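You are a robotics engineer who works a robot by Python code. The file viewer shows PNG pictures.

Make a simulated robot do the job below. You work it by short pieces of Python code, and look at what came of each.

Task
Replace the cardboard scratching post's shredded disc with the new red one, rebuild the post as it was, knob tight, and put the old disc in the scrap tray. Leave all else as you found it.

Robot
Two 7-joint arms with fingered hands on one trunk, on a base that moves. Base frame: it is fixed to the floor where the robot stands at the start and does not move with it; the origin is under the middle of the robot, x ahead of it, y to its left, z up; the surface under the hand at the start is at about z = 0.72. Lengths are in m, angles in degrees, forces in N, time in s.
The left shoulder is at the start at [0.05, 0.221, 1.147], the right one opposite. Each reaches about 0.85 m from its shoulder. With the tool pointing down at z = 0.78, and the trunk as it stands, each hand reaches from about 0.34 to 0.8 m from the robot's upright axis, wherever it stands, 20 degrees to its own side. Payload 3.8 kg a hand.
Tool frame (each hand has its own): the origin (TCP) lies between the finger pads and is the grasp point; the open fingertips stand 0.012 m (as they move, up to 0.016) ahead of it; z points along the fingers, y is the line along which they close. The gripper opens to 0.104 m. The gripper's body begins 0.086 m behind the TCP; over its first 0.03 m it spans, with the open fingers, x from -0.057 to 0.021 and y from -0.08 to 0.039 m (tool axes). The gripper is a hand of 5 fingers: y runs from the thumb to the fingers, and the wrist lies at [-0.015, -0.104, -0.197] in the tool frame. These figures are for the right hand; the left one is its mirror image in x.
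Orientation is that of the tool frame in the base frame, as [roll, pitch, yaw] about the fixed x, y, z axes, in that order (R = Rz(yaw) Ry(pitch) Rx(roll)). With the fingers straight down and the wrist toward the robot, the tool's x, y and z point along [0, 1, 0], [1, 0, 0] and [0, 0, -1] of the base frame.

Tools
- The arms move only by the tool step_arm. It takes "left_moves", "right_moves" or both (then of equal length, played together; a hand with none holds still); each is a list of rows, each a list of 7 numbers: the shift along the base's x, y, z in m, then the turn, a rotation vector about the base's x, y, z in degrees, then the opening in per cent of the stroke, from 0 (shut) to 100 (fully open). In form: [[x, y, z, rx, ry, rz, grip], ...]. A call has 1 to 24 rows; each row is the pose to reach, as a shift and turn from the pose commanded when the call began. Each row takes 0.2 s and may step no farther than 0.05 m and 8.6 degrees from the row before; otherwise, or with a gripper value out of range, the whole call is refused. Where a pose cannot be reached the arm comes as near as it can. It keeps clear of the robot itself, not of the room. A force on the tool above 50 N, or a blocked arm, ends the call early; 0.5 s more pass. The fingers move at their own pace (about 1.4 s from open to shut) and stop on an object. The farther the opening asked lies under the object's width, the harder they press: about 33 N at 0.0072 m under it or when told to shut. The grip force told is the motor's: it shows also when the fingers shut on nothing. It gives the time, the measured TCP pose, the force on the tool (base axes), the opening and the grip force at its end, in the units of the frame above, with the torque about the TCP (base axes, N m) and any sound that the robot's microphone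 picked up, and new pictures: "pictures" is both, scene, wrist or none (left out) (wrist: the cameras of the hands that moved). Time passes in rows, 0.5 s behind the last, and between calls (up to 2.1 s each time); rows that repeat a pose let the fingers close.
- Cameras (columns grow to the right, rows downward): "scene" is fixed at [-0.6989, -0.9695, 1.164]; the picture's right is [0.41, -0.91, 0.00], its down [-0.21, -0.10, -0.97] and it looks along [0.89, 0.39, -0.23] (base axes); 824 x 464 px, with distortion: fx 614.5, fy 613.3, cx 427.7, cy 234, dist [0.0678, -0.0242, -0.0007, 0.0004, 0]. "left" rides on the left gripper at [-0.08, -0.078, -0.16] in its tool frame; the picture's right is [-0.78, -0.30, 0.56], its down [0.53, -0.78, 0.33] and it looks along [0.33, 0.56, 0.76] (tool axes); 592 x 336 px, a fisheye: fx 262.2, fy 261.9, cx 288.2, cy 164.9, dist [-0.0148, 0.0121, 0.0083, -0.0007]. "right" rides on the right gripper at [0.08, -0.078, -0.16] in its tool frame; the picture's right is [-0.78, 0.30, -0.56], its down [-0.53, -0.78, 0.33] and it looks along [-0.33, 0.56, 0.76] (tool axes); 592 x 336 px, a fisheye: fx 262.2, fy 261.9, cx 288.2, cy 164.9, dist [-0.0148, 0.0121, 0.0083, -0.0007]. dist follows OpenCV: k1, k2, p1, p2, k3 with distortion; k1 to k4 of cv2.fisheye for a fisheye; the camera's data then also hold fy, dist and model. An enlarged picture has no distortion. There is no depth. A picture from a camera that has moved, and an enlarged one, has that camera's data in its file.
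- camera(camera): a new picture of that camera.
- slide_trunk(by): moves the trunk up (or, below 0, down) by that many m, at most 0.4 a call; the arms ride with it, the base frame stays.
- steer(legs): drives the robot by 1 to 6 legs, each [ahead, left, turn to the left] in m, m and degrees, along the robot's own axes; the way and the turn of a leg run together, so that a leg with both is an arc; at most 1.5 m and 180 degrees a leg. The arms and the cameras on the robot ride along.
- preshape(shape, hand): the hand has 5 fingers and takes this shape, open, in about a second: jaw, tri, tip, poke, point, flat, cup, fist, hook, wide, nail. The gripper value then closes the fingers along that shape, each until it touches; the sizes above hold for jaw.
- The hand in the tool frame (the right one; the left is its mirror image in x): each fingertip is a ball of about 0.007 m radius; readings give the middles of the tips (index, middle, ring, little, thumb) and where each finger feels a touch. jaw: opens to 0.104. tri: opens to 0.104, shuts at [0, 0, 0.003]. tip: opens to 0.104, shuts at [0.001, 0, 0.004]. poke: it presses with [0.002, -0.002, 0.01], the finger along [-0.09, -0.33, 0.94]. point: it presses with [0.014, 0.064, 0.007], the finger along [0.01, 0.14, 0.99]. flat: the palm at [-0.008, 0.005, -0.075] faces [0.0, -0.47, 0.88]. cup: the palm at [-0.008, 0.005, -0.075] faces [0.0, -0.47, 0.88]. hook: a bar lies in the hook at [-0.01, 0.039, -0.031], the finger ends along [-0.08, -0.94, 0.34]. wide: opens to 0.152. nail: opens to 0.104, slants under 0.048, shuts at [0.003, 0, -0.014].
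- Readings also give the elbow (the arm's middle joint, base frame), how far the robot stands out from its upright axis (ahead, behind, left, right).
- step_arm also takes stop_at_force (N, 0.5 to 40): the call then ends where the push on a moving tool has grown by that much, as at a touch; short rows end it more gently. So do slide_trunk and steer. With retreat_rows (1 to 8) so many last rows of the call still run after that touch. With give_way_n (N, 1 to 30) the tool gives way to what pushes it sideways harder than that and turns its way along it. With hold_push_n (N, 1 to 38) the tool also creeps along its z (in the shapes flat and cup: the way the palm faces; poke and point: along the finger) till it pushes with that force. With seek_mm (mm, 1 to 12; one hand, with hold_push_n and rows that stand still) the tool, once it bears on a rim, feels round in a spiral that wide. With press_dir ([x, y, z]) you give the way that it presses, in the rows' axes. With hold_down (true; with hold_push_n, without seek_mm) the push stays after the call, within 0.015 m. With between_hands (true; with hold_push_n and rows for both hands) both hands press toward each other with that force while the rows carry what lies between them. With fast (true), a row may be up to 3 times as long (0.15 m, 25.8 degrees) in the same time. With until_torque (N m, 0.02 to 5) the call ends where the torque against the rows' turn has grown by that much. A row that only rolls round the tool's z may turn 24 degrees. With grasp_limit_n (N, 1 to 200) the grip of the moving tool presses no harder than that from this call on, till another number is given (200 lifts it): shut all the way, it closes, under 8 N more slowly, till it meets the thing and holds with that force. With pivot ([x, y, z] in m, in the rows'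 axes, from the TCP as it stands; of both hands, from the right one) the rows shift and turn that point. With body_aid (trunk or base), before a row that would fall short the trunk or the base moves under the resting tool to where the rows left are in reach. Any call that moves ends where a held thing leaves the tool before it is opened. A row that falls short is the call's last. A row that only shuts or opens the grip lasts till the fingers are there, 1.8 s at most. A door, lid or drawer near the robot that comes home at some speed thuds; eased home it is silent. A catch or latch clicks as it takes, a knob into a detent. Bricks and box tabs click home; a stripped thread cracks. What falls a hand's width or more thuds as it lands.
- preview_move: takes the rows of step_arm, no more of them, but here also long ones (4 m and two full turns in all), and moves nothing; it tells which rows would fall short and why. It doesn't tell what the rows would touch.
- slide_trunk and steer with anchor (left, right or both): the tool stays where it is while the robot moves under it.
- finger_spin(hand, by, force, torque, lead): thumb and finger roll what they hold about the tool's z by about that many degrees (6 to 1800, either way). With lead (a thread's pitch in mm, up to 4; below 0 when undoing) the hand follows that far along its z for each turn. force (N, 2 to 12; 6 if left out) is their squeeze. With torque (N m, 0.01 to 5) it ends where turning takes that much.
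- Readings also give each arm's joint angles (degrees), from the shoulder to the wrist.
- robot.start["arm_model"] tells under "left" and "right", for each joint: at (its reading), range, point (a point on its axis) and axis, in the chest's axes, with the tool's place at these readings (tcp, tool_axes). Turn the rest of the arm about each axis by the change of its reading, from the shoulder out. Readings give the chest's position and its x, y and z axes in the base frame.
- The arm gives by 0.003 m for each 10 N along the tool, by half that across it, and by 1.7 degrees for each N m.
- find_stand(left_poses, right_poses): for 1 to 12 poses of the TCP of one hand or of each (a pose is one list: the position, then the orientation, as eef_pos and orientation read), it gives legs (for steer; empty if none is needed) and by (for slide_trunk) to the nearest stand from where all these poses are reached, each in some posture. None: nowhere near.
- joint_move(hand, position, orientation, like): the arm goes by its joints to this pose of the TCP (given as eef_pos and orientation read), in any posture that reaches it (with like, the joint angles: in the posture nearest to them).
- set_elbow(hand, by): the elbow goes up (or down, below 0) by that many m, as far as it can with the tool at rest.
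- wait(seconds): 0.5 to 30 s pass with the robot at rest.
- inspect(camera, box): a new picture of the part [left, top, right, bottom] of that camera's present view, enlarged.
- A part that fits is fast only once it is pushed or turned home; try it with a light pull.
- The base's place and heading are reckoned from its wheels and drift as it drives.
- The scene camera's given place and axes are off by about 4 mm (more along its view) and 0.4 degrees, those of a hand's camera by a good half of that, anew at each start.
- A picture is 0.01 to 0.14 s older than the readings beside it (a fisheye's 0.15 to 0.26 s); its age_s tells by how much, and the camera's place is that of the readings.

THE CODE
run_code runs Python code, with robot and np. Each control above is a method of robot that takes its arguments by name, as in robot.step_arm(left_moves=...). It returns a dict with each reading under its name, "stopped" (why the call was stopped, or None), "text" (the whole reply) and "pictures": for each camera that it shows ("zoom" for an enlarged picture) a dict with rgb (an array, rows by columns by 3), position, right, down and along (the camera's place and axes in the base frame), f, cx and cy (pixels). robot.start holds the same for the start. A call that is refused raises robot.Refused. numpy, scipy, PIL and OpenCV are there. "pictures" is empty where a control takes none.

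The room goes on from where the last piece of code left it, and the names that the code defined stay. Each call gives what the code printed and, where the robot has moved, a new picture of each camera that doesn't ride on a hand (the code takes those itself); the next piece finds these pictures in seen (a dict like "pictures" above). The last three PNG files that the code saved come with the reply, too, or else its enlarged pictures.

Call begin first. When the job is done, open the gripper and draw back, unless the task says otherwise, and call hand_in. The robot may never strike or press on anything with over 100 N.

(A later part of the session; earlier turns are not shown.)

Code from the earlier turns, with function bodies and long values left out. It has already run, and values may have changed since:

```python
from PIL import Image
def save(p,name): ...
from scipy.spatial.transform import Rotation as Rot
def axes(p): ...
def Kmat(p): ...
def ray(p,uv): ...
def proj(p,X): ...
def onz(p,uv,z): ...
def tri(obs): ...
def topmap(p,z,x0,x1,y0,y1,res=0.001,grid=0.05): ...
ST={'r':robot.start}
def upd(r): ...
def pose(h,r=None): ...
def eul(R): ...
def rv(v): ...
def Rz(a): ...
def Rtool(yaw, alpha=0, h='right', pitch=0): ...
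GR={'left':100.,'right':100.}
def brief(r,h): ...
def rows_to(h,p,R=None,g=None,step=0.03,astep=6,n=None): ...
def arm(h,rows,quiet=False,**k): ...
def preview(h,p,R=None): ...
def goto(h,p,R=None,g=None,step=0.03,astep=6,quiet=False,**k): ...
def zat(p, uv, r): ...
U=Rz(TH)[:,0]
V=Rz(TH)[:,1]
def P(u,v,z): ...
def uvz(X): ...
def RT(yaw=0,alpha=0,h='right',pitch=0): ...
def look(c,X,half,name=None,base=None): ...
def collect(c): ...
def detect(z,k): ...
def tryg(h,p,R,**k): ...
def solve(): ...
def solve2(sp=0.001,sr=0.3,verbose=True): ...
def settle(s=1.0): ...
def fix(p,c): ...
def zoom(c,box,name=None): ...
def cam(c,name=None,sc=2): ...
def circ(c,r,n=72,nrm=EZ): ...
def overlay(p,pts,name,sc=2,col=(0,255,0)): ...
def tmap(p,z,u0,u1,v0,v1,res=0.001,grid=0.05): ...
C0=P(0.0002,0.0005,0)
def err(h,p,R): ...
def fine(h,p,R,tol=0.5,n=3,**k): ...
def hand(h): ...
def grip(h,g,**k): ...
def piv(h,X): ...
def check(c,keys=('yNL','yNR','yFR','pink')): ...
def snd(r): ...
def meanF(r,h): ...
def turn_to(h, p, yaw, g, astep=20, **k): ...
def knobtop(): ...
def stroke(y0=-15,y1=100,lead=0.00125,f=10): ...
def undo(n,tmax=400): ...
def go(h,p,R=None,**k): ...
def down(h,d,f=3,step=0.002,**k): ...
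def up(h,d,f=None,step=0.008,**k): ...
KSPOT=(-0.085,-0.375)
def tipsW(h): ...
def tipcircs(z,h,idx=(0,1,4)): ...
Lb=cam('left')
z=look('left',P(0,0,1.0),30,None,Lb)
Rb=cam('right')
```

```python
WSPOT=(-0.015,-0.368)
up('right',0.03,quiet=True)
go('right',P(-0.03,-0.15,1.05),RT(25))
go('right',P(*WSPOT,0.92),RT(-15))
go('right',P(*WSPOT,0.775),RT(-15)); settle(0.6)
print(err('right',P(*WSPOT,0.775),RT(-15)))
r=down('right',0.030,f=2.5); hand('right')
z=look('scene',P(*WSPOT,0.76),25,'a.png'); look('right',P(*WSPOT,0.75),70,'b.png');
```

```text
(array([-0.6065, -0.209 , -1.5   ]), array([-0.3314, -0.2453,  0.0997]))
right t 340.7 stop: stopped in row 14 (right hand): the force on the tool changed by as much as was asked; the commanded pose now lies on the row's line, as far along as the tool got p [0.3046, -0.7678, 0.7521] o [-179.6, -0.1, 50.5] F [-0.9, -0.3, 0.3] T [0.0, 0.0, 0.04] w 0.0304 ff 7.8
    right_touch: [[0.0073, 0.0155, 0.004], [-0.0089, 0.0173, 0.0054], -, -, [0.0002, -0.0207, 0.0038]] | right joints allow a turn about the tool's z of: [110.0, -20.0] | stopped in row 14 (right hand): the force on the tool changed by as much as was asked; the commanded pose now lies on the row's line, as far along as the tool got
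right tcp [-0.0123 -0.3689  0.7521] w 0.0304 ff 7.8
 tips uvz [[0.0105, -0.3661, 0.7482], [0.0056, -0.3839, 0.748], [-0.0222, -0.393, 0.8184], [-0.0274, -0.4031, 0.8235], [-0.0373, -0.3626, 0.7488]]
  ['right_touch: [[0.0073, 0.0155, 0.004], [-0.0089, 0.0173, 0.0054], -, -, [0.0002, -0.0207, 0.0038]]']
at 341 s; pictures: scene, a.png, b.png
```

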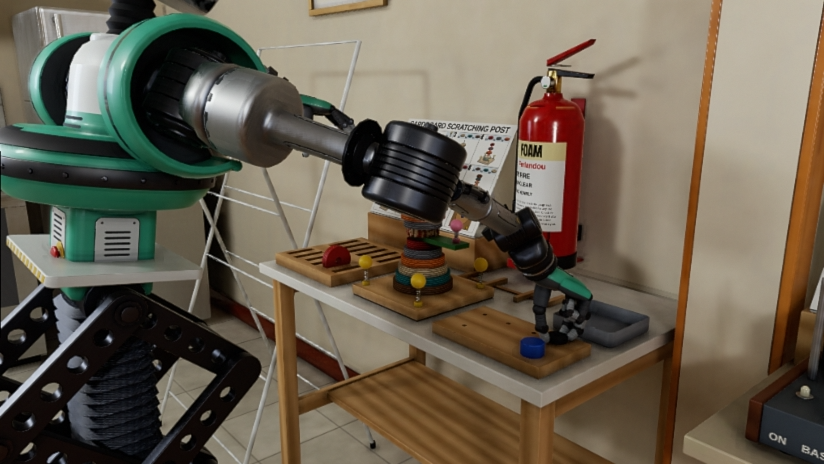

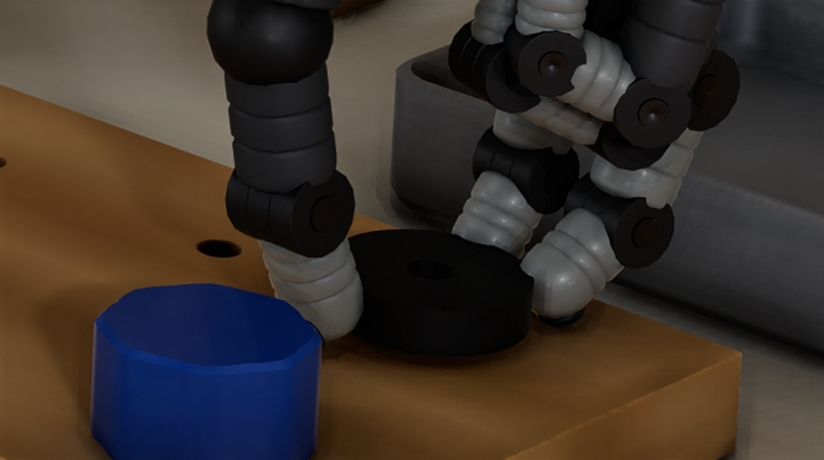

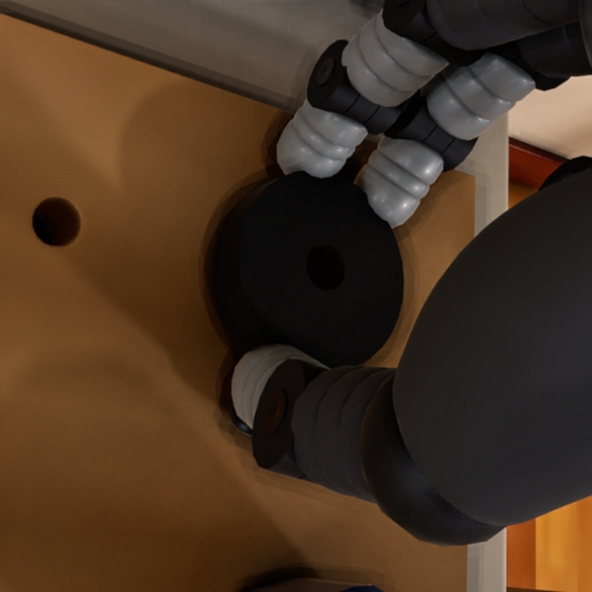

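```python
grip('right',48,quiet=True); up('right',0.05,quiet=True)
go('right',P(-0.05,-0.30,0.93),RT(0))
r=upd(robot.preshape(shape='wide',hand='right')); GR['right']=100
ims=[]
for g in [100,92,85,77,69]:
    grip('right',g,quiet=True); settle(0.5); r=ST['r']; print(g,r['right_grip_width'],r['right_fingertips'])
    z=look('scene',P(-0.05,-0.30,0.975),52)
    im=z['rgb'].copy(); c=int(proj(z,P(-0.05,-0.30,0.975))[0]); ims.append(im[:,max(0,c-270):c+270])
Image.fromarray(np.hstack(ims[:3])).save('a.png'); Image.fromarray(np.hstack(ims[3:])).save('b.png')
```

```text
100 0.1519 [[0.006, 0.0822, -0.0143], [-0.0114, 0.0831, -0.013], [-0.0282, 0.0831, -0.0168], [-0.0465, 0.0782, -0.0379], [0.0001, -0.0845, -0.0157]]
92 0.1397 [[0.0056, 0.0773, -0.0085], [-0.011, 0.0765, -0.0073], [-0.0282, 0.077, -0.0121], [-0.0443, 0.071, -0.0301], [-0.0004, -0.0779, -0.0088]]
85 0.1291 [[0.0061, 0.0714, -0.0051], [-0.0114, 0.0712, -0.0037], [-0.0277, 0.072, -0.0076], [-0.0437, 0.0678, -0.0275], [-0.0003, -0.0721, -0.0049]]
77 0.1166 [[0.0064, 0.0654, -0.0008], [-0.011, 0.0655, 0.0004], [-0.0261, 0.0657, -0.004], [-0.0423, 0.0609, -0.0222], [0.0004, -0.0661, -0.002]]
69 0.1045 [[0.0066, 0.0587, 0.0024], [-0.0107, 0.0589, 0.004], [-0.0271, 0.0602, 0.0006], [-0.0427, 0.0559, -0.0194], [-0.0003, -0.0593, 0.0006]]
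at 355 s; pictures: scene, a.png, b.png
```

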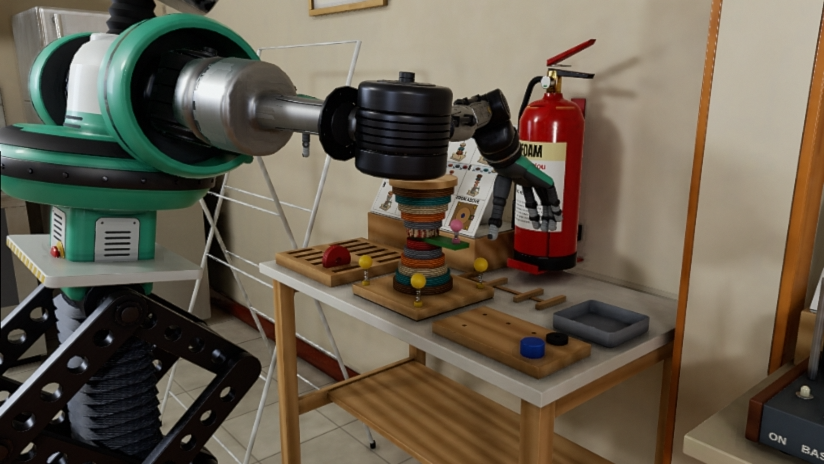

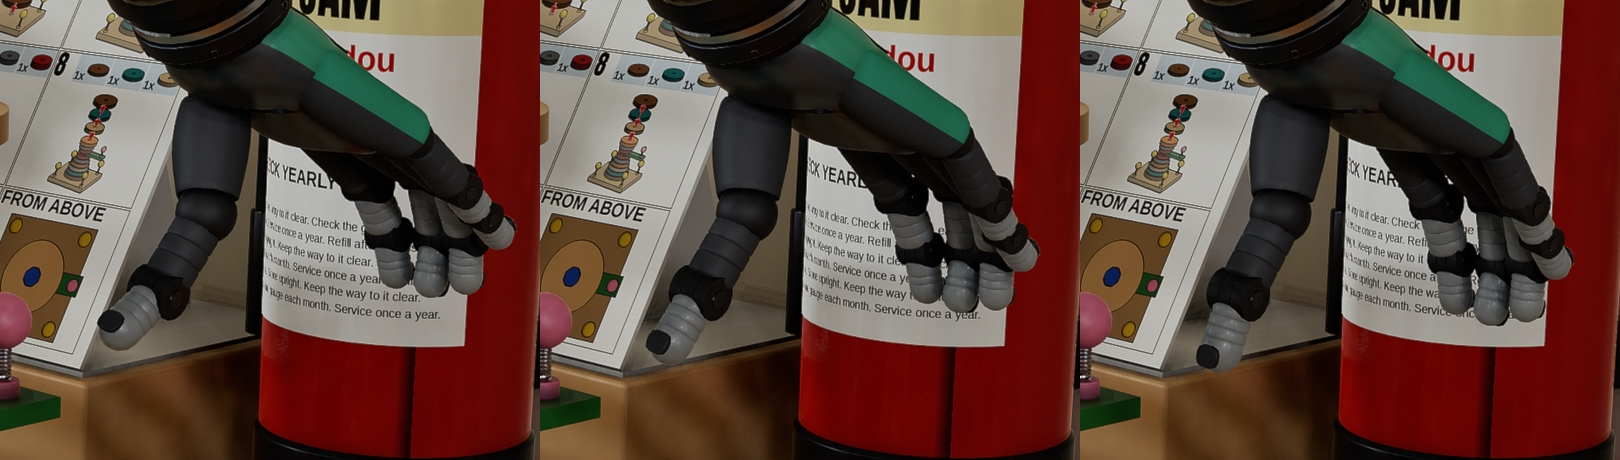

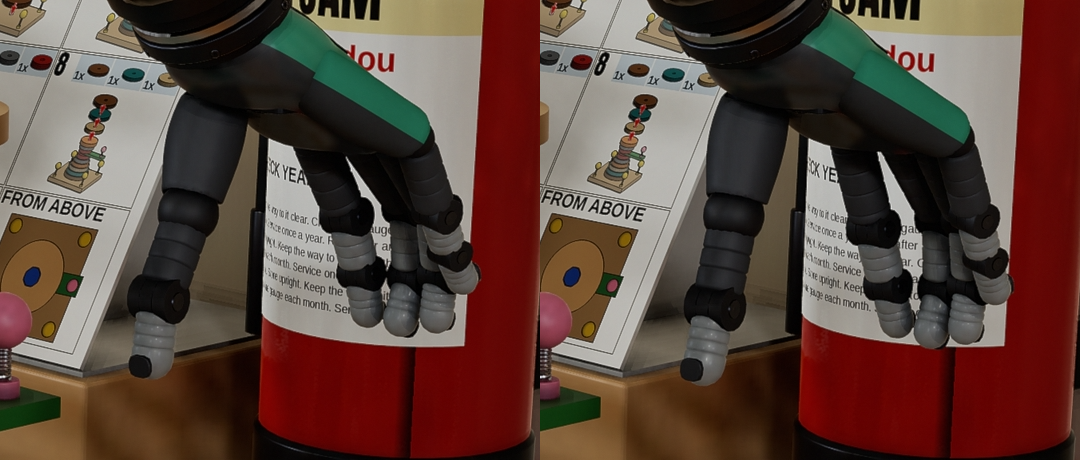

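```python
grip('right',100,quiet=True)
go('right',P(-0.05,-0.27,1.03),RT(20))
go('right',P(0,0,1.03),RT(45))
go('right',P(0,0,0.995),RT(45),step=0.01); fine('right',P(0,0,0.995),RT(45),tol=1.0,n=2)
r=down('right',0.023,f=3); settle(0.6); hand('right')
grip('right',80,grasp_limit_n=15,quiet=True); settle(1.5); brief(ST['r'],'right'); hand('right')
zoom('scene',[375,140,471,200],'a.png'); look('right',P(0,0,0.98),110,'b.png'); Lb=cam('left'); look('left',P(0,0,1.0),55,'c.png',Lb);
```

```text
fine err [ 0.5  1.3 -0.5] [-0.   0.  -0.1]
right t 366.9 stop: None p [0.4663, -0.44, 0.972] o [180.0, 0.0, 110.7] F [0.7, 0.1, 0.0] T [-0.01, -0.01, -0.04] w 0.1513 ff 0.1
    right joints allow a turn about the tool's z of: [140.0, -80.0]
right tcp [-0.0001 -0.0035  0.9716] w 0.1513 ff 0.0
 tips uvz [[0.0548, 0.0591, 0.9849], [0.0664, 0.0479, 0.9849], [0.0783, 0.0362, 0.9889], [0.0876, 0.0195, 1.0097], [-0.0584, -0.0619, 0.9863]]
  []
right t 370.1 stop: None p [0.467, -0.4383, 0.9754] o [-180.0, -0.1, 110.6] F [1.5, -0.2, 5.4] T [-0.01, 0.18, -0.03] w 0.1359 ff 15.4
    left_mean force: [-0.28, 0.2, 0.18] | right_mean force: [0.63, -0.49, 4.58] | right_touch: [[0.0058, 0.0714, -0.0077], [-0.0104, 0.0716, -0.0077], [-0.0256, 0.067, -0.0073], -, [0.001, -0.0715, -0.0068]]
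right tcp [-0.0005 -0.0018  0.9754] w 0.1359 ff 15.4
 tips uvz [[0.049, 0.0556, 0.9828], [0.061, 0.0444, 0.9825], [0.069, 0.0291, 0.9826], [0.0766, 0.0141, 1.0015], [-0.0556, -0.0562, 0.9825]]
  ['right_touch: [[0.0058, 0.0714, -0.0077], [-0.0104, 0.0716, -0.0077], [-0.0256, 0.067, -0.0073], -, [0.001, -0.0715, -0.0068]]']
at 370 s; pictures: scene, a.png, b.png, c.png
```

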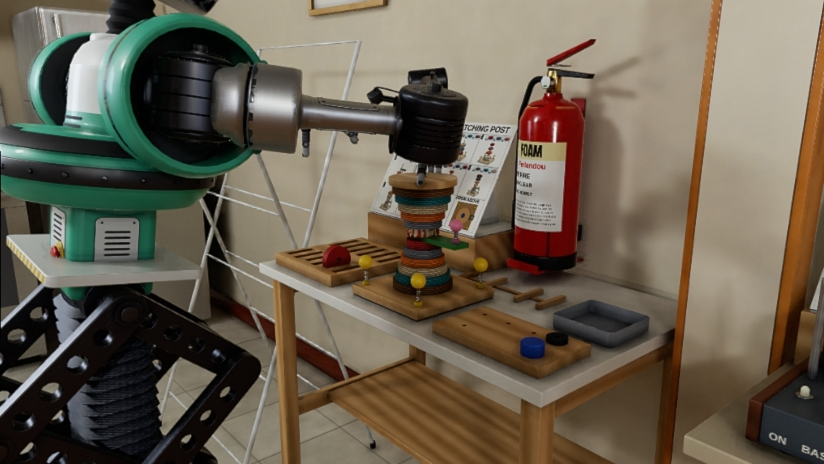

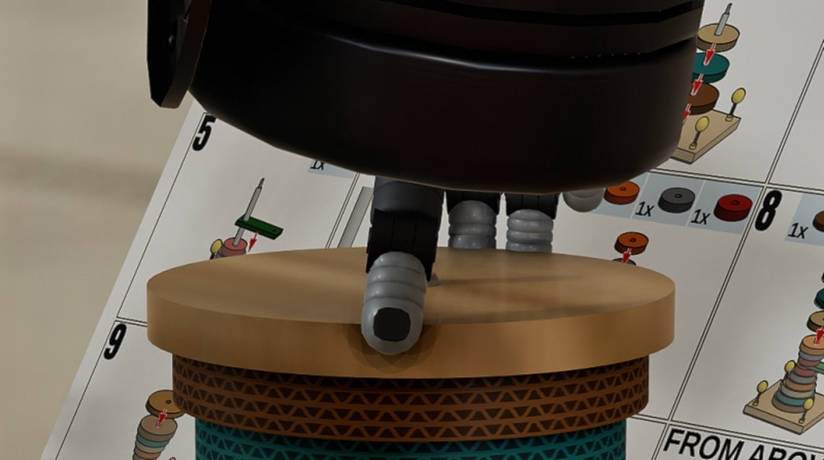

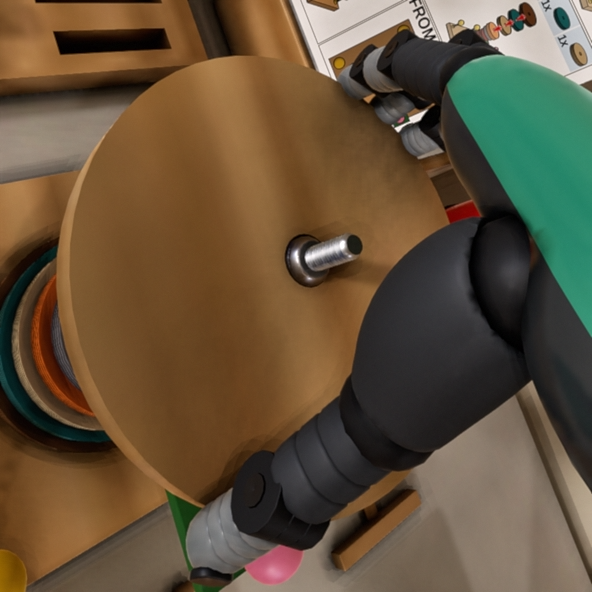

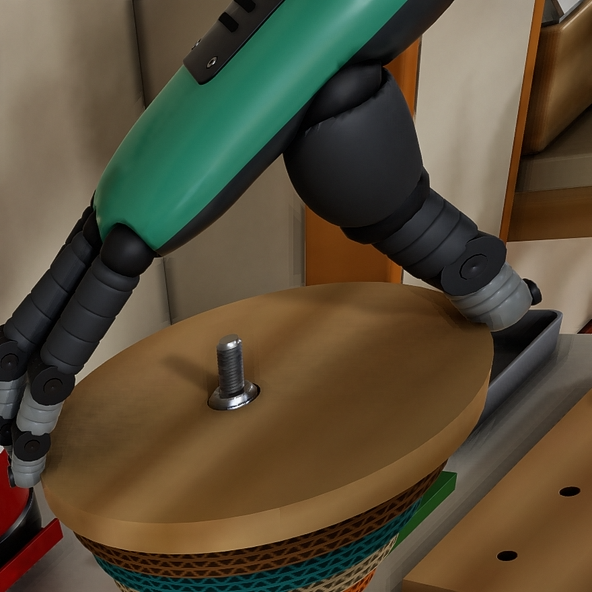

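```python
def touch(h):
    l=[l for l in ST['r']['text'].split('\n') if l.startswith(h+'_touch')]; return l[0] if l else None
for i in range(5):
    r=up('right',0.0025,quiet=True); r=settle(0.6); print(uvz(pose('right')[0]),meanF(r,'right'),r['right_torque'],r['right_grip_width'],r['right_finger_force'],touch('right'))
zoom('scene',[375,140,471,200],'a.png'); look('left',P(0,0,1.0),55,'c.png',Lb);
```

```text
[0.0014 0.0008 0.9794] [6.97 1.33 6.43] [-0.27, 0.74, -0.01] 0.1322 14.9 right_touch: [[0.0062, 0.0694, -0.0063], [-0.011, 0.0682, -0.0048], [-0.0256, 0.0642, -0.0053], -, [-0.0015, -0.0719, -0.0004]]
[0.0006 0.0002 0.9831] [10.11  2.69  8.04] [-0.29, 0.76, -0.04] 0.1267 15.7 right_touch: [[0.0046, 0.0692, -0.0049], [-0.0114, 0.0679, -0.004], -, -, [0.0006, -0.068, 0.0019]]
[0.0011 0.0006 0.9853] [8.95 2.59 5.81] [0.07, -0.12, 0.01] 0.1268 12.6 right_touch: [[0.0057, 0.0696, 0.0], [-0.0115, 0.0686, 0.0002], -, -, [0.0001, -0.0656, 0.0029]]
[-0.0016 -0.0006  0.9846] [ 1.2  -0.22  4.28] [0.08, -0.14, -0.03] 0.1218 3.4 right_touch: [[0.0048, 0.0678, 0.0027], [-0.0109, 0.0692, 0.0029], -, -, [-0.0004, -0.0689, 0.0017]]
[ 0.0001 -0.0015  0.9887] [-1.29 -0.63  4.96] [0.08, -0.19, -0.01] 0.1204 1.3 right_touch: [[0.0065, 0.0632, 0.0062], [-0.0089, 0.0687, 0.0058], -, -, [0.0008, -0.0661, 0.0035]]
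at 376 s; pictures: scene, a.png, c.png
```

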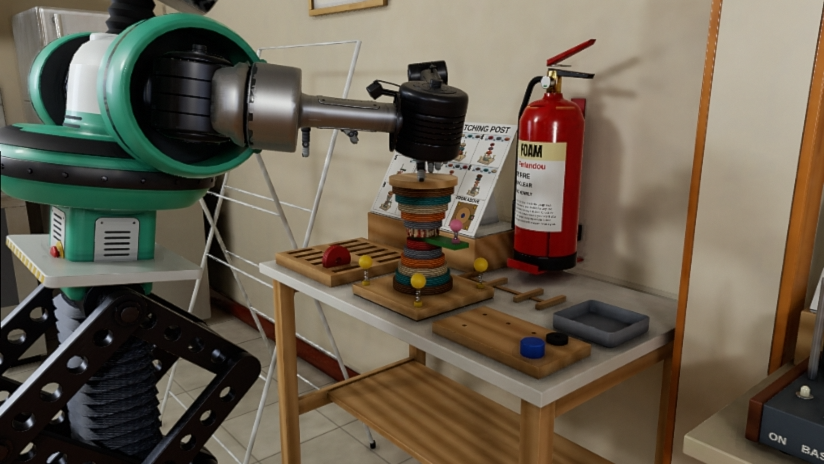

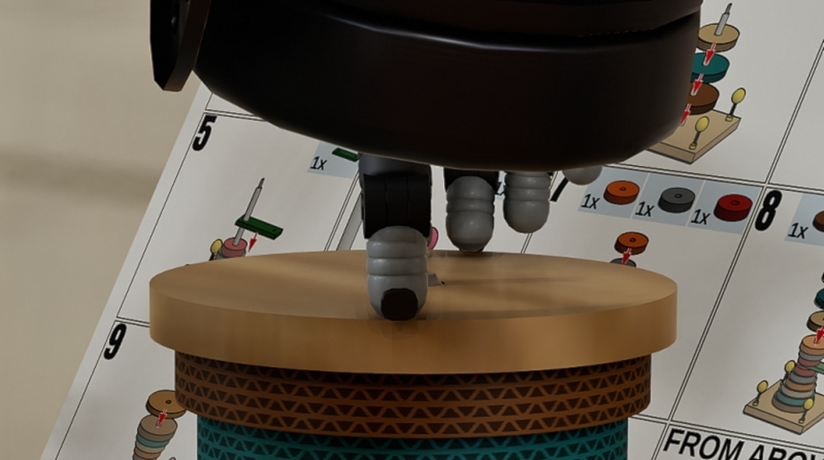

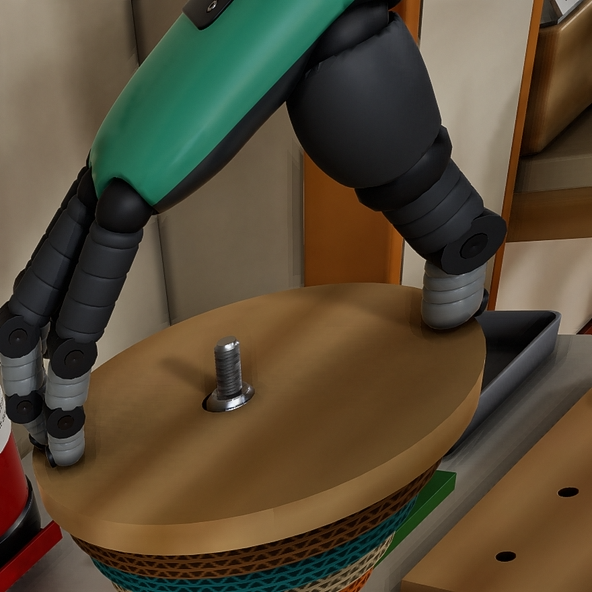

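```python
up('right',0.012,quiet=True); grip('right',100,quiet=True); settle(0.6); check('scene')
go('right',P(0,0.001,0.985),RT(45),step=0.01); fine('right',P(0,0.001,0.985),RT(45),tol=1.0,n=2)
r=down('right',0.021,f=2.5); settle(0.6); hand('right')
look('left',P(0,0,1.0),55,'a.png',Lb)
grip('right',85,grasp_limit_n=7,quiet=True); settle(1.0); brief(ST['r'],'right'); hand('right')
zoom('scene',[375,140,471,200],'b.png'); look('left',P(0,0,1.0),55,'c.png',Lb);
```

```text
right t 377.5 stop: stopped in row 2 (right hand): the held thing left the tool; the commanded pose is now the measured one p [0.4671, -0.4385, 0.9939] o [180.0, 0.0, 110.7] F [-0.6, -0.4, -0.3] T [-0.02, 0.01, 0.01] w 0.1226 ff 0.0
    right joints allow a turn about the tool's z of: [140.0, -80.0] | stopped in row 2 (right hand): the held thing left the tool; the commanded pose is now the measured one
  scene yNL off mm [ 0. -0. -0.]
  scene yNR off mm [-0.  0. -0.]
  scene yFR off mm [-0.  0.  0.]
  scene pink off mm [-0.6  0.5 -0.2]
fine err [ 0.2 -0.3  0.2] [-0.   0.  -0.1]
right t 385.3 stop: stopped in row 11 (right hand): the force on the tool changed by as much as was asked; the commanded pose now lies on the row's line, as far along as the tool got p [0.4689, -0.4357, 0.9695] o [-179.9, 0.0, 110.7] F [-0.3, -0.3, 1.4] T [-0.03, 0.05, 0.01] w 0.1517 ff 0.1
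    right_touch: [-, -, -, -, [-0.0003, -0.0734, -0.0145]] | right joints allow a turn about the tool's z of: [140.0, -70.0] | stopped in row 11 (right hand): the force on the tool changed by as much as was asked; the commanded pose now lies on the row's line, as far along as the tool got
right tcp [0.0003 0.0014 0.9694] w 0.1517 ff 0.1
 tips uvz [[0.0549, 0.0642, 0.9835], [0.0667, 0.0532, 0.9826], [0.0782, 0.0425, 0.986], [0.0865, 0.0242, 1.0059], [-0.0587, -0.0582, 0.9851]]
  ['right_touch: [-, -, -, -, [0.0002, -0.0728, -0.0138]]']
right t 388.0 stop: None p [0.4684, -0.4347, 0.9696] o [-179.7, 0.0, 110.7] F [-3.8, -1.9, 3.5] T [-0.08, 0.18, -0.01] w 0.1462 ff 4.6
    left_mean force: [-0.03, 0.12, -0.07] | right_mean force: [-4.32, -1.75, 3.82] | right_touch: [[0.0052, 0.0706, -0.0138], -, -, -, [-0.0011, -0.0727, -0.0135]]
right tcp [-0.0007  0.0021  0.9696] w 0.1462 ff 4.6
 tips uvz [[0.0506, 0.0617, 0.9802], [0.0616, 0.0494, 0.9778], [0.0713, 0.036, 0.9788], [0.0796, 0.0208, 0.9989], [-0.0573, -0.0554, 0.9835]]
  ['right_touch: [[0.0052, 0.0706, -0.0138], -, -, -, [-0.0011, -0.0727, -0.0135]]']
at 388 s; pictures: scene, a.png, b.png, c.png
```

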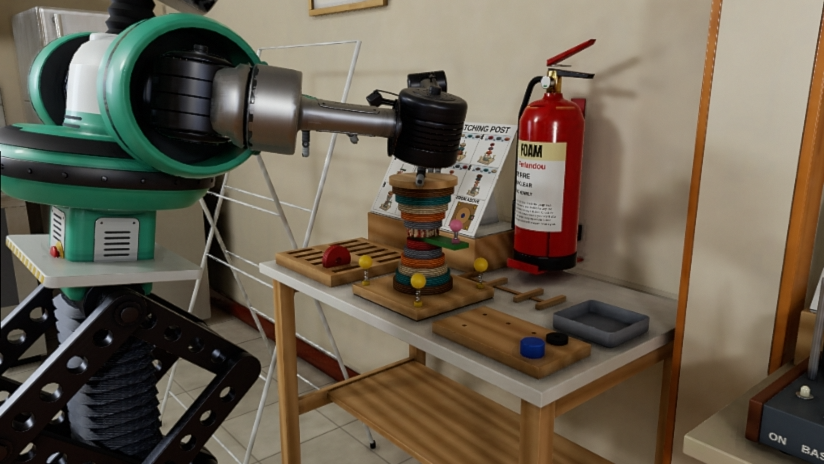

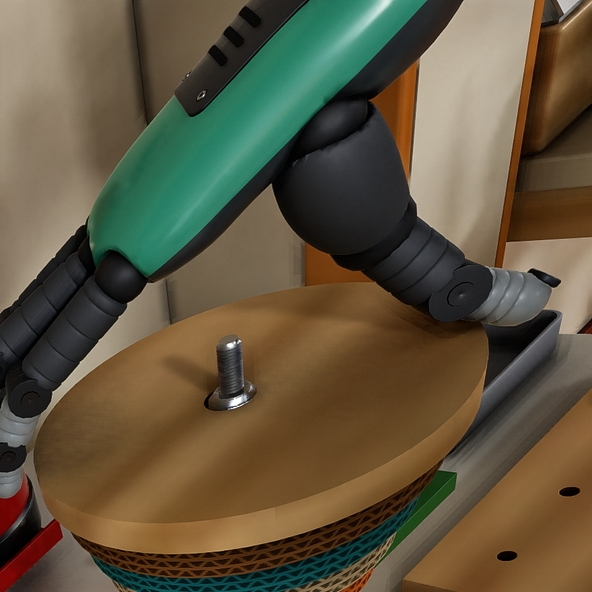

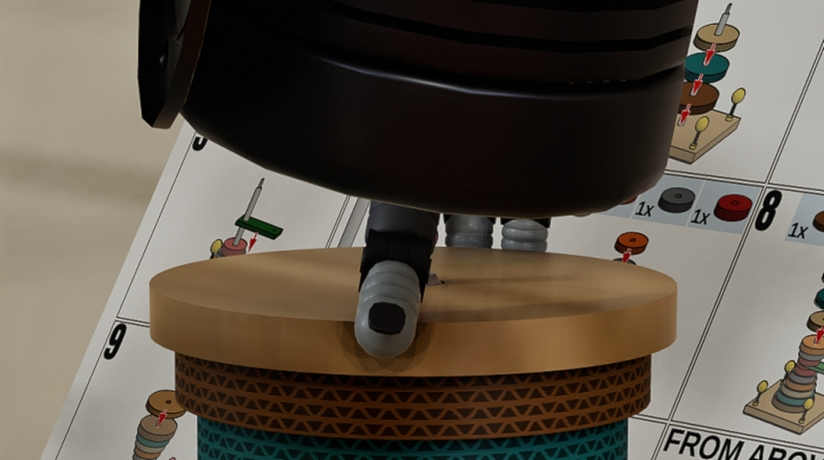

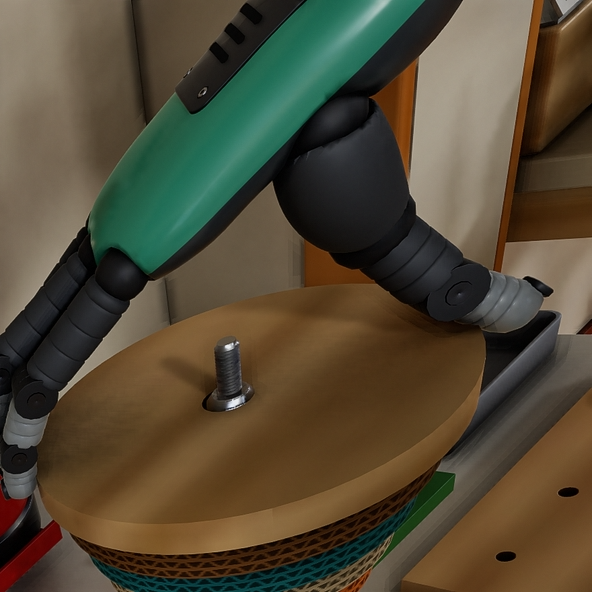

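```python
grip('right',100,quiet=True); up('right',0.06,quiet=True)
go('right',P(-0.03,-0.2,1.05),RT(10,20))
r=upd(robot.preshape(shape='tip',hand='right')); r=upd(robot.preshape(shape='tip',hand='left')); GR.update(left=100,right=100); settle(0.5)
print(r['left_fingertips'],r['right_fingertips'])
def pairpose(c,psi,al,d):
    y=Rz(psi)@U; n=Rz(psi)@V
    return {'left':(np.array(c)+d*n,RT(psi,al,'left')),'right':(np.array(c)-d*n,RT(psi,al,'right'))}
for c,psi in [(P(0,0,0.98),0),(P(-0.048,-0.32,0.75),-15),(P(-0.048,-0.32,0.75),0)]:
    pp=pairpose(c,psi,30,0.067)
    fs=robot.find_stand(left_poses=[list(map(float,np.r_[pp['left'][0],eul(pp['left'][1])]))],right_poses=[list(map(float,np.r_[pp['right'][0],eul(pp['right'][1])]))])
    print(uvz(c),psi,fs['text'])
Rb=cam('right','a.png'); Lb=cam('left','b.png'); Sb=cam('scene')
```

```text
[[0.0003, 0.0579, 0.0012], [0.0088, -0.0027, -0.042], [0.0255, -0.0079, -0.0505], [0.0374, -0.0095, -0.0565], [0.0005, -0.0593, 0.0017]] [[0.0002, 0.0589, 0.0023], [-0.0086, -0.0027, -0.0476], [-0.0248, -0.0067, -0.0557], [-0.0358, -0.0092, -0.0616], [0.0003, -0.0594, 0.0023]]
[0.   0.   0.98] 0 legs: []
by: 0.0
[-0.048 -0.32   0.75 ] -15 legs: []
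by: -0.2
[-0.048 -0.32   0.75 ] 0 legs: []
by: -0.2
at 398 s; pictures: scene, a.png, b.png
```

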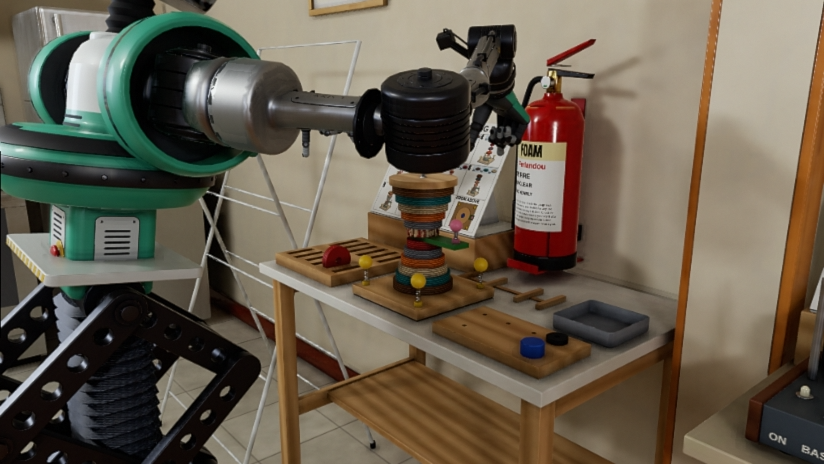

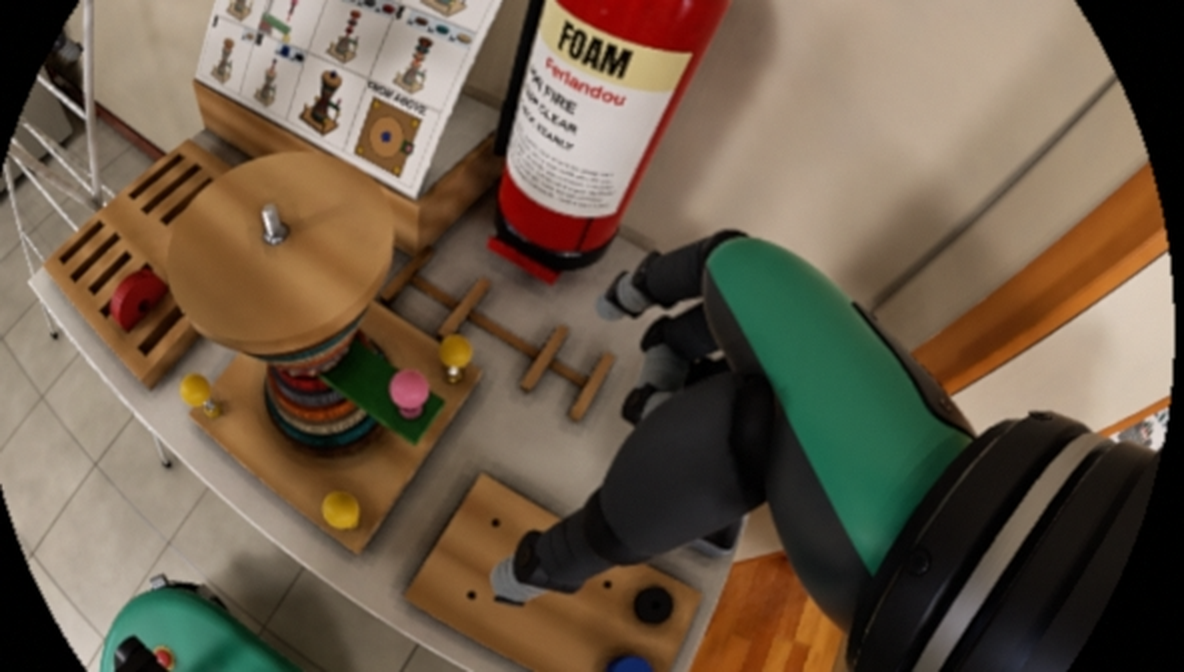

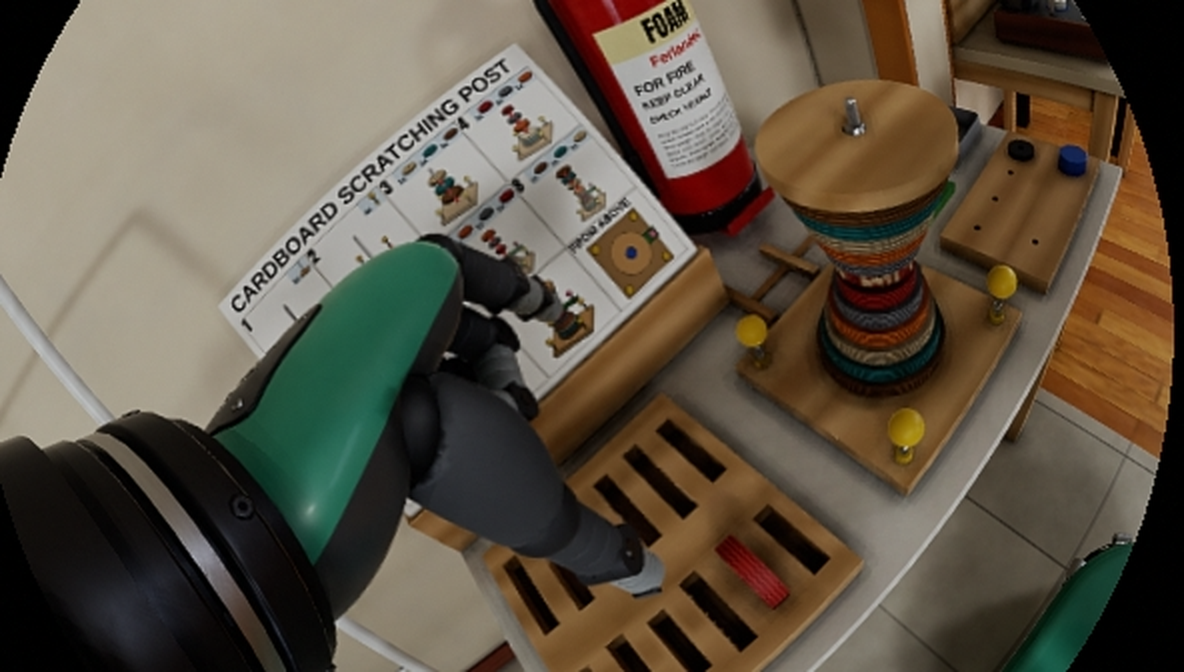

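```python
def vline(obs):
    A=np.zeros((2,2)); b=np.zeros(2)
    for p,uv in obs:
        d=ray(p,uv)[:2]; d/=np.linalg.norm(d); M=np.eye(2)-np.outer(d,d); A+=M; b+=M@p['position'][:2]
    return uvz(np.r_[np.linalg.solve(A,b),0])
print('orange/white edge',vline([(Sb,(700,175)),(Lb,(910/2,40/2))]),vline([(Sb,(700,175)),(Rb,(1100/2,292/2))]))
print('white/orange 2',vline([(Sb,(793,228)),(Lb,(948/2,40/2))]))
print('orange outer',vline([(Sb,(818,228)),(Lb,(952/2,40/2))]))
def onv(p,uv,v):
    d=ray(p,uv); o=p['position']; t=(v-(o-C0)@V)/(d@V); return uvz(o+t*d)
print('robot centre',uvz([-0.0595,-0.1757,0]))
for vv in (-0.02,-0.12): print('knee',onv(Sb,(262,370),vv),'plate',onv(Sb,(200,268),vv))
print('amp table corner',onz(Sb,(685,437),0.75),uvz(onz(Sb,(685,437),0.75)))
print(ST['r']['text'])
```

```text
orange/white edge [ 0.2044 -0.4818  0.    ] [ 0.2054 -0.4814  0.    ]
white/orange 2 [ 0.2032 -0.6321  0.    ]
orange outer [ 0.2084 -0.663   0.    ]
robot centre [-0.5884  0.0199  0.    ]
knee [-0.3898 -0.02    0.6771] plate [-0.484  -0.02    0.8827]
knee [-0.4368 -0.12    0.7286] plate [-0.5212 -0.12    0.9125]
amp table corner [ 0.0627 -0.9788  0.75  ] [-0.1454 -0.661   0.75  ]
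t: 395.9
left_eef_pos: [0.5196, -0.176, 1.0313]
left_orientation: [164.9, 10.2, 40.7]
left_wrist_force: [-0.3, 0.9, 0.1]
left_mean force: [0.21, -0.31, -0.04]
left_torque: [0.0, 0.0, 0.03]
left_grip_width: 0.0979
left_finger_force: 0.1
left_shape: tip
left_fingertips: [[0.0003, 0.0579, 0.0012], [0.009, -0.0039, -0.0473], [0.0248, -0.0062, -0.0549], [0.0371, -0.0073, -0.0624], [-0.0005, -0.0603, 0.0019]]
left_joint angles: [73.8, 80.0, -57.2, 115.7, 88.2, -47.0, 15.3]
left_elbow: [0.2614, 0.2285, 1.1345]
right_eef_pos: [0.3581, -0.6054, 1.0499]
right_orientation: [-179.8, -19.8, 75.3]
right_wrist_force: [-0.3, -0.5, 0.4]
right_mean force: [-0.41, -0.04, 0.2]
right_torque: [-0.03, 0.0, -0.02]
right_grip_width: 0.0966
right_finger_force: 0.1
right_shape: tip
right_fingertips: [[0.0002, 0.0589, 0.0023], [-0.0086, -0.0027, -0.0476], [-0.0248, -0.0067, -0.0557], [-0.0358, -0.0092, -0.0616], [0.0003, -0.0594, 0.0023]]
right_joint angles: [84.6, 64.5, -60.6, 102.4, 86.5, -66.9, 33.2]
right_elbow: [-0.074, -0.6918, 1.1312]
trunk travel left (down, up): [-0.226, 0.23]
robot x, y, heading: [-0.0594, -0.1753, -24.2]
stands out: [0.623, 0.348, 0.574, 0.547]
chest position: [-0.0511, -0.1836, 1.154]
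chest axes: [[0.9024, -0.4083, -0.1379], [0.4122, 0.9111, 0.0], [0.1256, -0.0568, 0.9904]]
at 398 s; pictures: none, as the robot has not moved
```

```python
r=upd(robot.preshape(shape='tri',hand='right')); GR['right']=100
def pick_small(uv,z,yaw,f=8,touchdown=False,g=50):
    R=RT(yaw)
    go('right',P(*uv,z+0.12),R,g=g); go('right',P(*uv,z+0.03),R); fine('right',P(*uv,z+0.03),R,tol=1.0,n=2)
    if touchdown:
        r=down('right',0.036,f=2.5,quiet=True); settle(0.5); up('right',0.001,quiet=True)
    else:
        r=down('right',pose('right')[0][2]-z,f=3,quiet=True)
    settle(0.5); grip('right',0,grasp_limit_n=f,quiet=True); settle(1.0); hand('right')
    up('right',0.03,quiet=True,step=0.006); settle(0.5); print(ST['r']['right_grip_width'],touch('right'))
def place_small(uv,z,yaw,g=48):
    R=RT(yaw)
    go('right',P(*uv,z+0.05),R); go('right',P(*uv,z+0.018),R); fine('right',P(*uv,z+0.018),R,tol=1.2,n=1)
    r=down('right',0.026,f=2.5,quiet=True); settle(0.5); hand('right')
    if not r['stopped']: raise RuntimeError('no touch')
    at=uvz(pose('right')[0]-0.0015*R[:,1])
    grip('right',g,quiet=True); up('right',0.05,quiet=True); return at
pick_small((-0.0135,-0.3687),0.752,-15,touchdown=True)
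look('right',pose('right')[0],70,'a.png')
up('right',0.03,quiet=True)
WAT=place_small((-0.010,-0.192),0.752,-15); print(WAT)
settle(0.6); cam('right','b.png');
```

```text
fine err [1.1 0.4 1.9] [-0.33 -0.25 -0.1 ]
right t 412.0 stop: stopped in row 17 (right hand): the force on the tool changed by as much as was asked; the commanded pose now lies on the row's line, as far along as the tool got p [0.303, -0.7682, 0.753] o [-179.8, -0.2, 50.6] F [0.1, -0.3, 2.8] T [-0.07, -0.04, -0.02] w 0.0514 ff 0.1
    right_touch: [-, [-0.0129, 0.0322, 0.0115], -, -, -] | right joints allow a turn about the tool's z of: [110.0, -20.0] | stopped in row 17 (right hand): the force on the tool changed by as much as was asked; the commanded pose now lies on the row's line, as far along as the tool got
right tcp [-0.0135 -0.3697  0.7535] w 0.0308 ff 7.6
 tips uvz [[0.0098, -0.3665, 0.7488], [0.0057, -0.3837, 0.7497], [-0.0242, -0.3933, 0.8183], [-0.0278, -0.4046, 0.8237], [-0.0363, -0.3615, 0.7506]]
  ['right_touch: [[0.0062, 0.0183, 0.0044], [-0.0067, 0.0164, 0.0032], -, -, [-0.0003, -0.0195, 0.004]]']
0.0303 right_touch: [[0.0051, 0.0188, 0.0039], [-0.0066, 0.0162, 0.0041], -, -, [0.0002, -0.0187, 0.0047]]
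fine err [ 0.7  1.6 -0.8] [ 0.14  0.01 -0.  ]
right t 429.3 stop: stopped in row 11 (right hand): the force on the tool changed by as much as was asked; the commanded pose now lies on the row's line, as far along as the tool got p [0.3772, -0.6084, 0.7529] o [179.9, 0.2, 50.6] F [-0.6, -0.2, 0.9] T [-0.01, 0.05, -0.01] w 0.0329 ff 7.8
    right_touch: [[0.0057, 0.0185, 0.003], [-0.0067, 0.0166, 0.0044], -, -, [0.0002, -0.0185, 0.0035]] | right joints allow a turn about the tool's z of: [110.0, -130.0] | stopped in row 11 (right hand): the force on the tool changed by as much as was asked; the commanded pose now lies on the row's line, as far along as the tool got
right tcp [-0.0119 -0.1937  0.7529] w 0.0329 ff 8.3
 tips uvz [[0.0112, -0.1913, 0.75], [0.0072, -0.2078, 0.7494], [-0.0238, -0.2163, 0.8186], [-0.0266, -0.228, 0.8234], [-0.0352, -0.1869, 0.7502]]
  ['right_touch: [[0.006, 0.0174, 0.0026], [-0.0069, 0.0177, 0.0035], -, -, [-0.0005, -0.0186, 0.0038]]']
[-0.0134 -0.1934  0.7529]
at 435 s; pictures: scene, a.png, b.png
```

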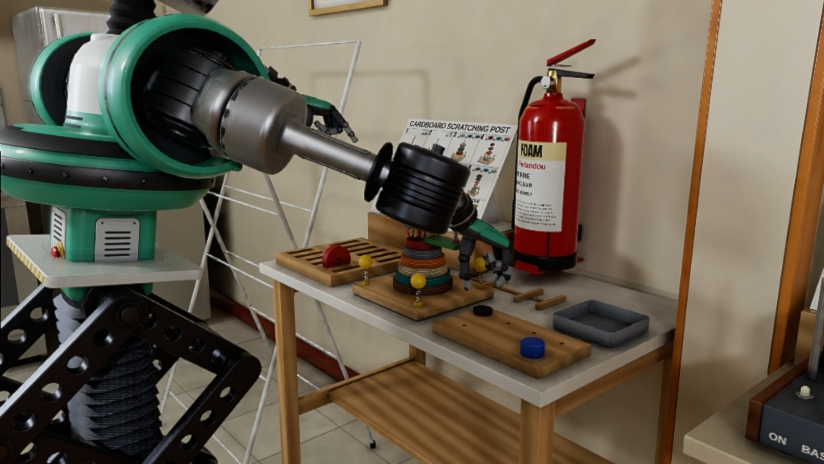

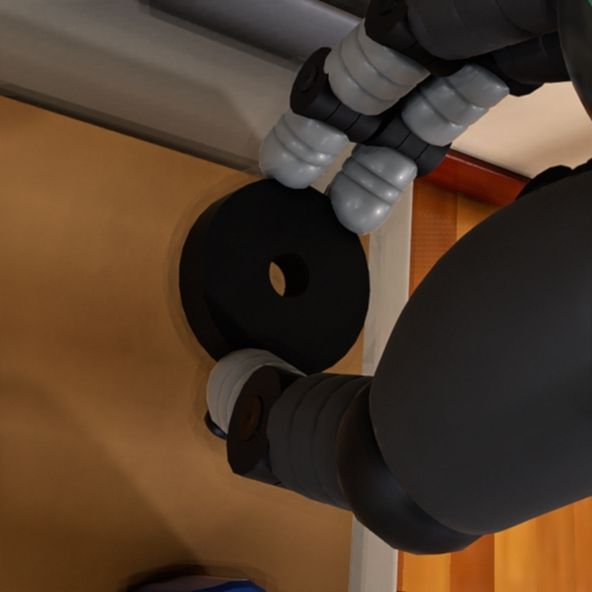

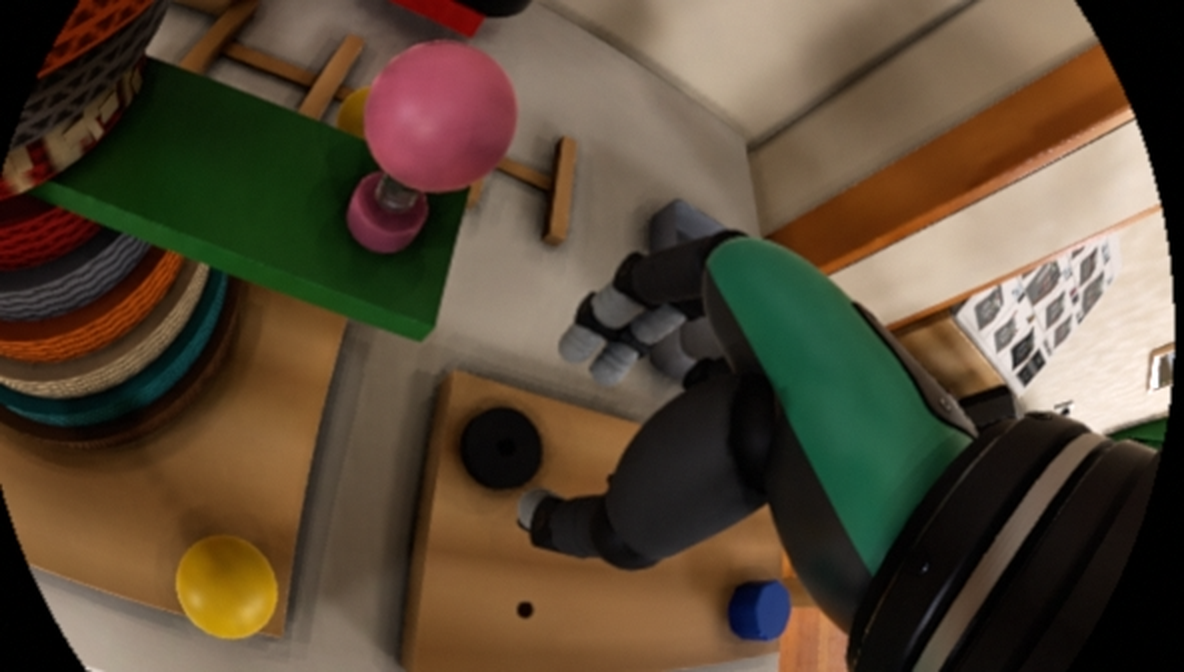

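```python
def seg(a,b,r,n=5): return [list(np.array(a)+(np.array(b)-np.array(a))*t)+[r] for t in np.linspace(0,1,n)]
HB=[]
for x in (0.009,-0.018,-0.045): HB+=seg((x,0.028,-0.088),(x*0.8-0.003,-0.05,-0.140),0.015,6)
HB+=seg((-0.015,-0.062,-0.155),(-0.015,-0.104,-0.197),0.042,3)
HB+=seg((0.005,-0.035,-0.115),(0.003,-0.05,-0.07),0.02,3)
HB+=[[0.085,-0.085,-0.17,0.026],[0.05,-0.085,-0.175,0.015]]
HB=np.array(HB); HBN=['palm']*18+['wrist']*3+['thumbbase']*3+['camera']*2
STACK={'top':0.985,'r':0.071}
def sd_cyl(X,u,v,z0,z1,r):
    a=np.hypot(X[:,0]-u,X[:,1]-v)-r; b=np.maximum(z0-X[:,2],X[:,2]-z1)
    return np.hypot(np.maximum(a,0),np.maximum(b,0))+np.minimum(np.maximum(a,b),0)
def sd_box(X,lo,hi):
    q=np.maximum(np.array(lo)-X,X-np.array(hi)); return np.linalg.norm(np.maximum(q,0),axis=1)+np.minimum(q.max(1),0)
DISC={'red':(0.035,0.862),'grey':(0.041,0.880),'orange':(0.047,0.898),'beige':(0.053,0.916),'teal':(0.059,0.934),'brown':(0.065,0.952),'cap':(0.071,0.970)}
ON=list(DISC); EXTRA={}
def scene_d(X):
    D={'rod':sd_cyl(X,0,0,0.74,0.987,0.008),'stud':sd_cyl(X,0,0,0.98,1.0075,0.004),'arm':sd_box(X,(-0.022,-0.127,0.852),(0.022,0.03,0.862)),
       'pink':sd_cyl(X,0,-0.102,0.86,0.912,0.013),'table':sd_box(X,(-0.145,-0.42,0.0),(0.45,0.48,0.72)),'base':sd_box(X,(-0.11,-0.11,0.7),(0.11,0.11,0.746)),
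       'board':sd_box(X,(-0.118,-0.412,0.7),(0.022,-0.163,0.7415)),'rack':sd_box(X,(-0.12,0.18,0.7),(0.155,0.445,0.748)),'sheet':sd_box(X,(0.19,0.03,0.7),(0.45,0.47,1.08)),
       'ext':sd_cyl(X,0.34,-0.06,0.75,1.3,0.10),'wall':sd_box(X,(0.2,-1.0,0),(0.6,-0.47,2.5)),'tray':sd_box(X,(0.06,-0.42,0.7),(0.19,-0.295,0.752)),'amp':sd_box(X,(-0.16,-1.5,0),(0.3,-0.65,0.95))}
    for i,r_ in enumerate([.065,.059,.053,.047,.041,.035]): D['low%d'%i]=sd_cyl(X,0,0,0.744+0.018*i,0.762+0.018*i,r_)
    for k in ON: D[k]=sd_cyl(X,0,0,DISC[k][1],DISC[k][1]+(0.015 if k=='cap' else 0.018),DISC[k][0])
    for su in (-1,1):
        for sv in (-1,1): D['y%d%d'%(su,sv)]=sd_cyl(X,0.088*su,0.088*sv,0.74,0.812,0.015)
    for k,c in EXTRA.items(): D[k]=sd_cyl(X,*c)
    return D
def clear(h,p,R,skip=()):
    B=HB.copy()
    if h=='left': B[:,0]*=-1
    X=uvz(np.array(p)+B[:,:3]@R.T); best=(9,None,None)
    for k,d in scene_d(X).items():
        if k in skip: continue
        d=d-B[:,3]; i=d.argmin()
        if d[i]<best[0]: best=(round(float(d[i]),4),k,HBN[i])
    return best
def clearpath(h,p,R,p0=None,R0_=None,skip=()):
    if p0 is None: p0,R0_=pose(h)
    w=Rot.from_matrix(R@R0_.T).as_rotvec()
    return min(clear(h,p0+(np.array(p)-p0)*t,Rot.from_rotvec(w*t).as_matrix()@R0_,skip) for t in np.linspace(0.1,1,12))
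def go(h,p,R=None,mind=0.004,**k):
    if R is None: R=pose(h)[1]
    c=clearpath(h,p,R)
    if c[0]<mind: raise RuntimeError('clearance '+str(c))
    t=preview(h,p,R)['text']
    if 'every row is in reach' not in t: raise RuntimeError(t[:600])
    k.setdefault('quiet',True)
    r=goto(h,p,R,**k)
    if r['stopped']: raise RuntimeError('stopped '+str(r['stopped']))
    return r
print(clear('right',*pose('right')))
go('right',P(-0.05,-0.30,0.84),RT(-8))
pick_small((-0.0855,-0.3753),0.756,0,f=10)
KAT=place_small((-0.090,-0.192),0.756,0); print(KAT)
go('right',P(-0.06,-0.27,0.90),RT(0)); settle(0.6); Rb=cam('right','b.png');
```

```text
(0.018, 'cap', 'camera')
fine err [-0.4 -0.9  0.5] [-0.06  0.36 -0.1 ]
right tcp [-0.0861 -0.3747  0.7576] w 0.0301 ff 9.9
 tips uvz [[-0.0648, -0.3662, 0.7533], [-0.0644, -0.3843, 0.7538], [-0.0913, -0.4007, 0.8241], [-0.0916, -0.4126, 0.8272], [-0.1132, -0.3747, 0.7544]]
  ['right_touch: [[0.0072, 0.0162, 0.0035], [-0.0072, 0.0169, 0.0042], -, -, [0.0017, -0.02, 0.003]]']
0.0301 right_touch: [[0.0074, 0.0161, 0.0038], [-0.0058, 0.0164, 0.0047], -, -, [0.0011, -0.0206, 0.0022]]
fine err [-0.6  0.2 -0.5] [-0.07 -0.41  0.  ]
right t 462.9 stop: stopped in row 11 (right hand): the force on the tool changed by as much as was asked; the commanded pose now lies on the row's line, as far along as the tool got p [0.3061, -0.5744, 0.7561] o [-179.7, 0.1, 65.6] F [-0.2, -0.5, 0.6] T [0.0, -0.03, 0.0] w 0.0309 ff 9.6
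    right_touch: [[0.0077, 0.016, 0.0041], [-0.0067, 0.0172, 0.0039], -, -, [0.0006, -0.0221, 0.0029]] | right joints allow a turn about the tool's z of: [130.0, -210.0] | stopped in row 11 (right hand): the force on the tool changed by as much as was asked; the commanded pose now lies on the row's line, as far along as the tool got
right tcp [-0.0909 -0.1921  0.756 ] w 0.0309 ff 10.2
 tips uvz [[-0.0696, -0.1838, 0.7515], [-0.0699, -0.1999, 0.752], [-0.0944, -0.2175, 0.822], [-0.0952, -0.2293, 0.8272], [-0.1171, -0.1909, 0.7525]]
  ['right_touch: [[0.0068, 0.016, 0.0047], [-0.0072, 0.0174, 0.0044], -, -, [0.0003, -0.0217, 0.0033]]']
[-0.0924 -0.1921  0.756 ]
at 470 s; pictures: scene, b.png
```

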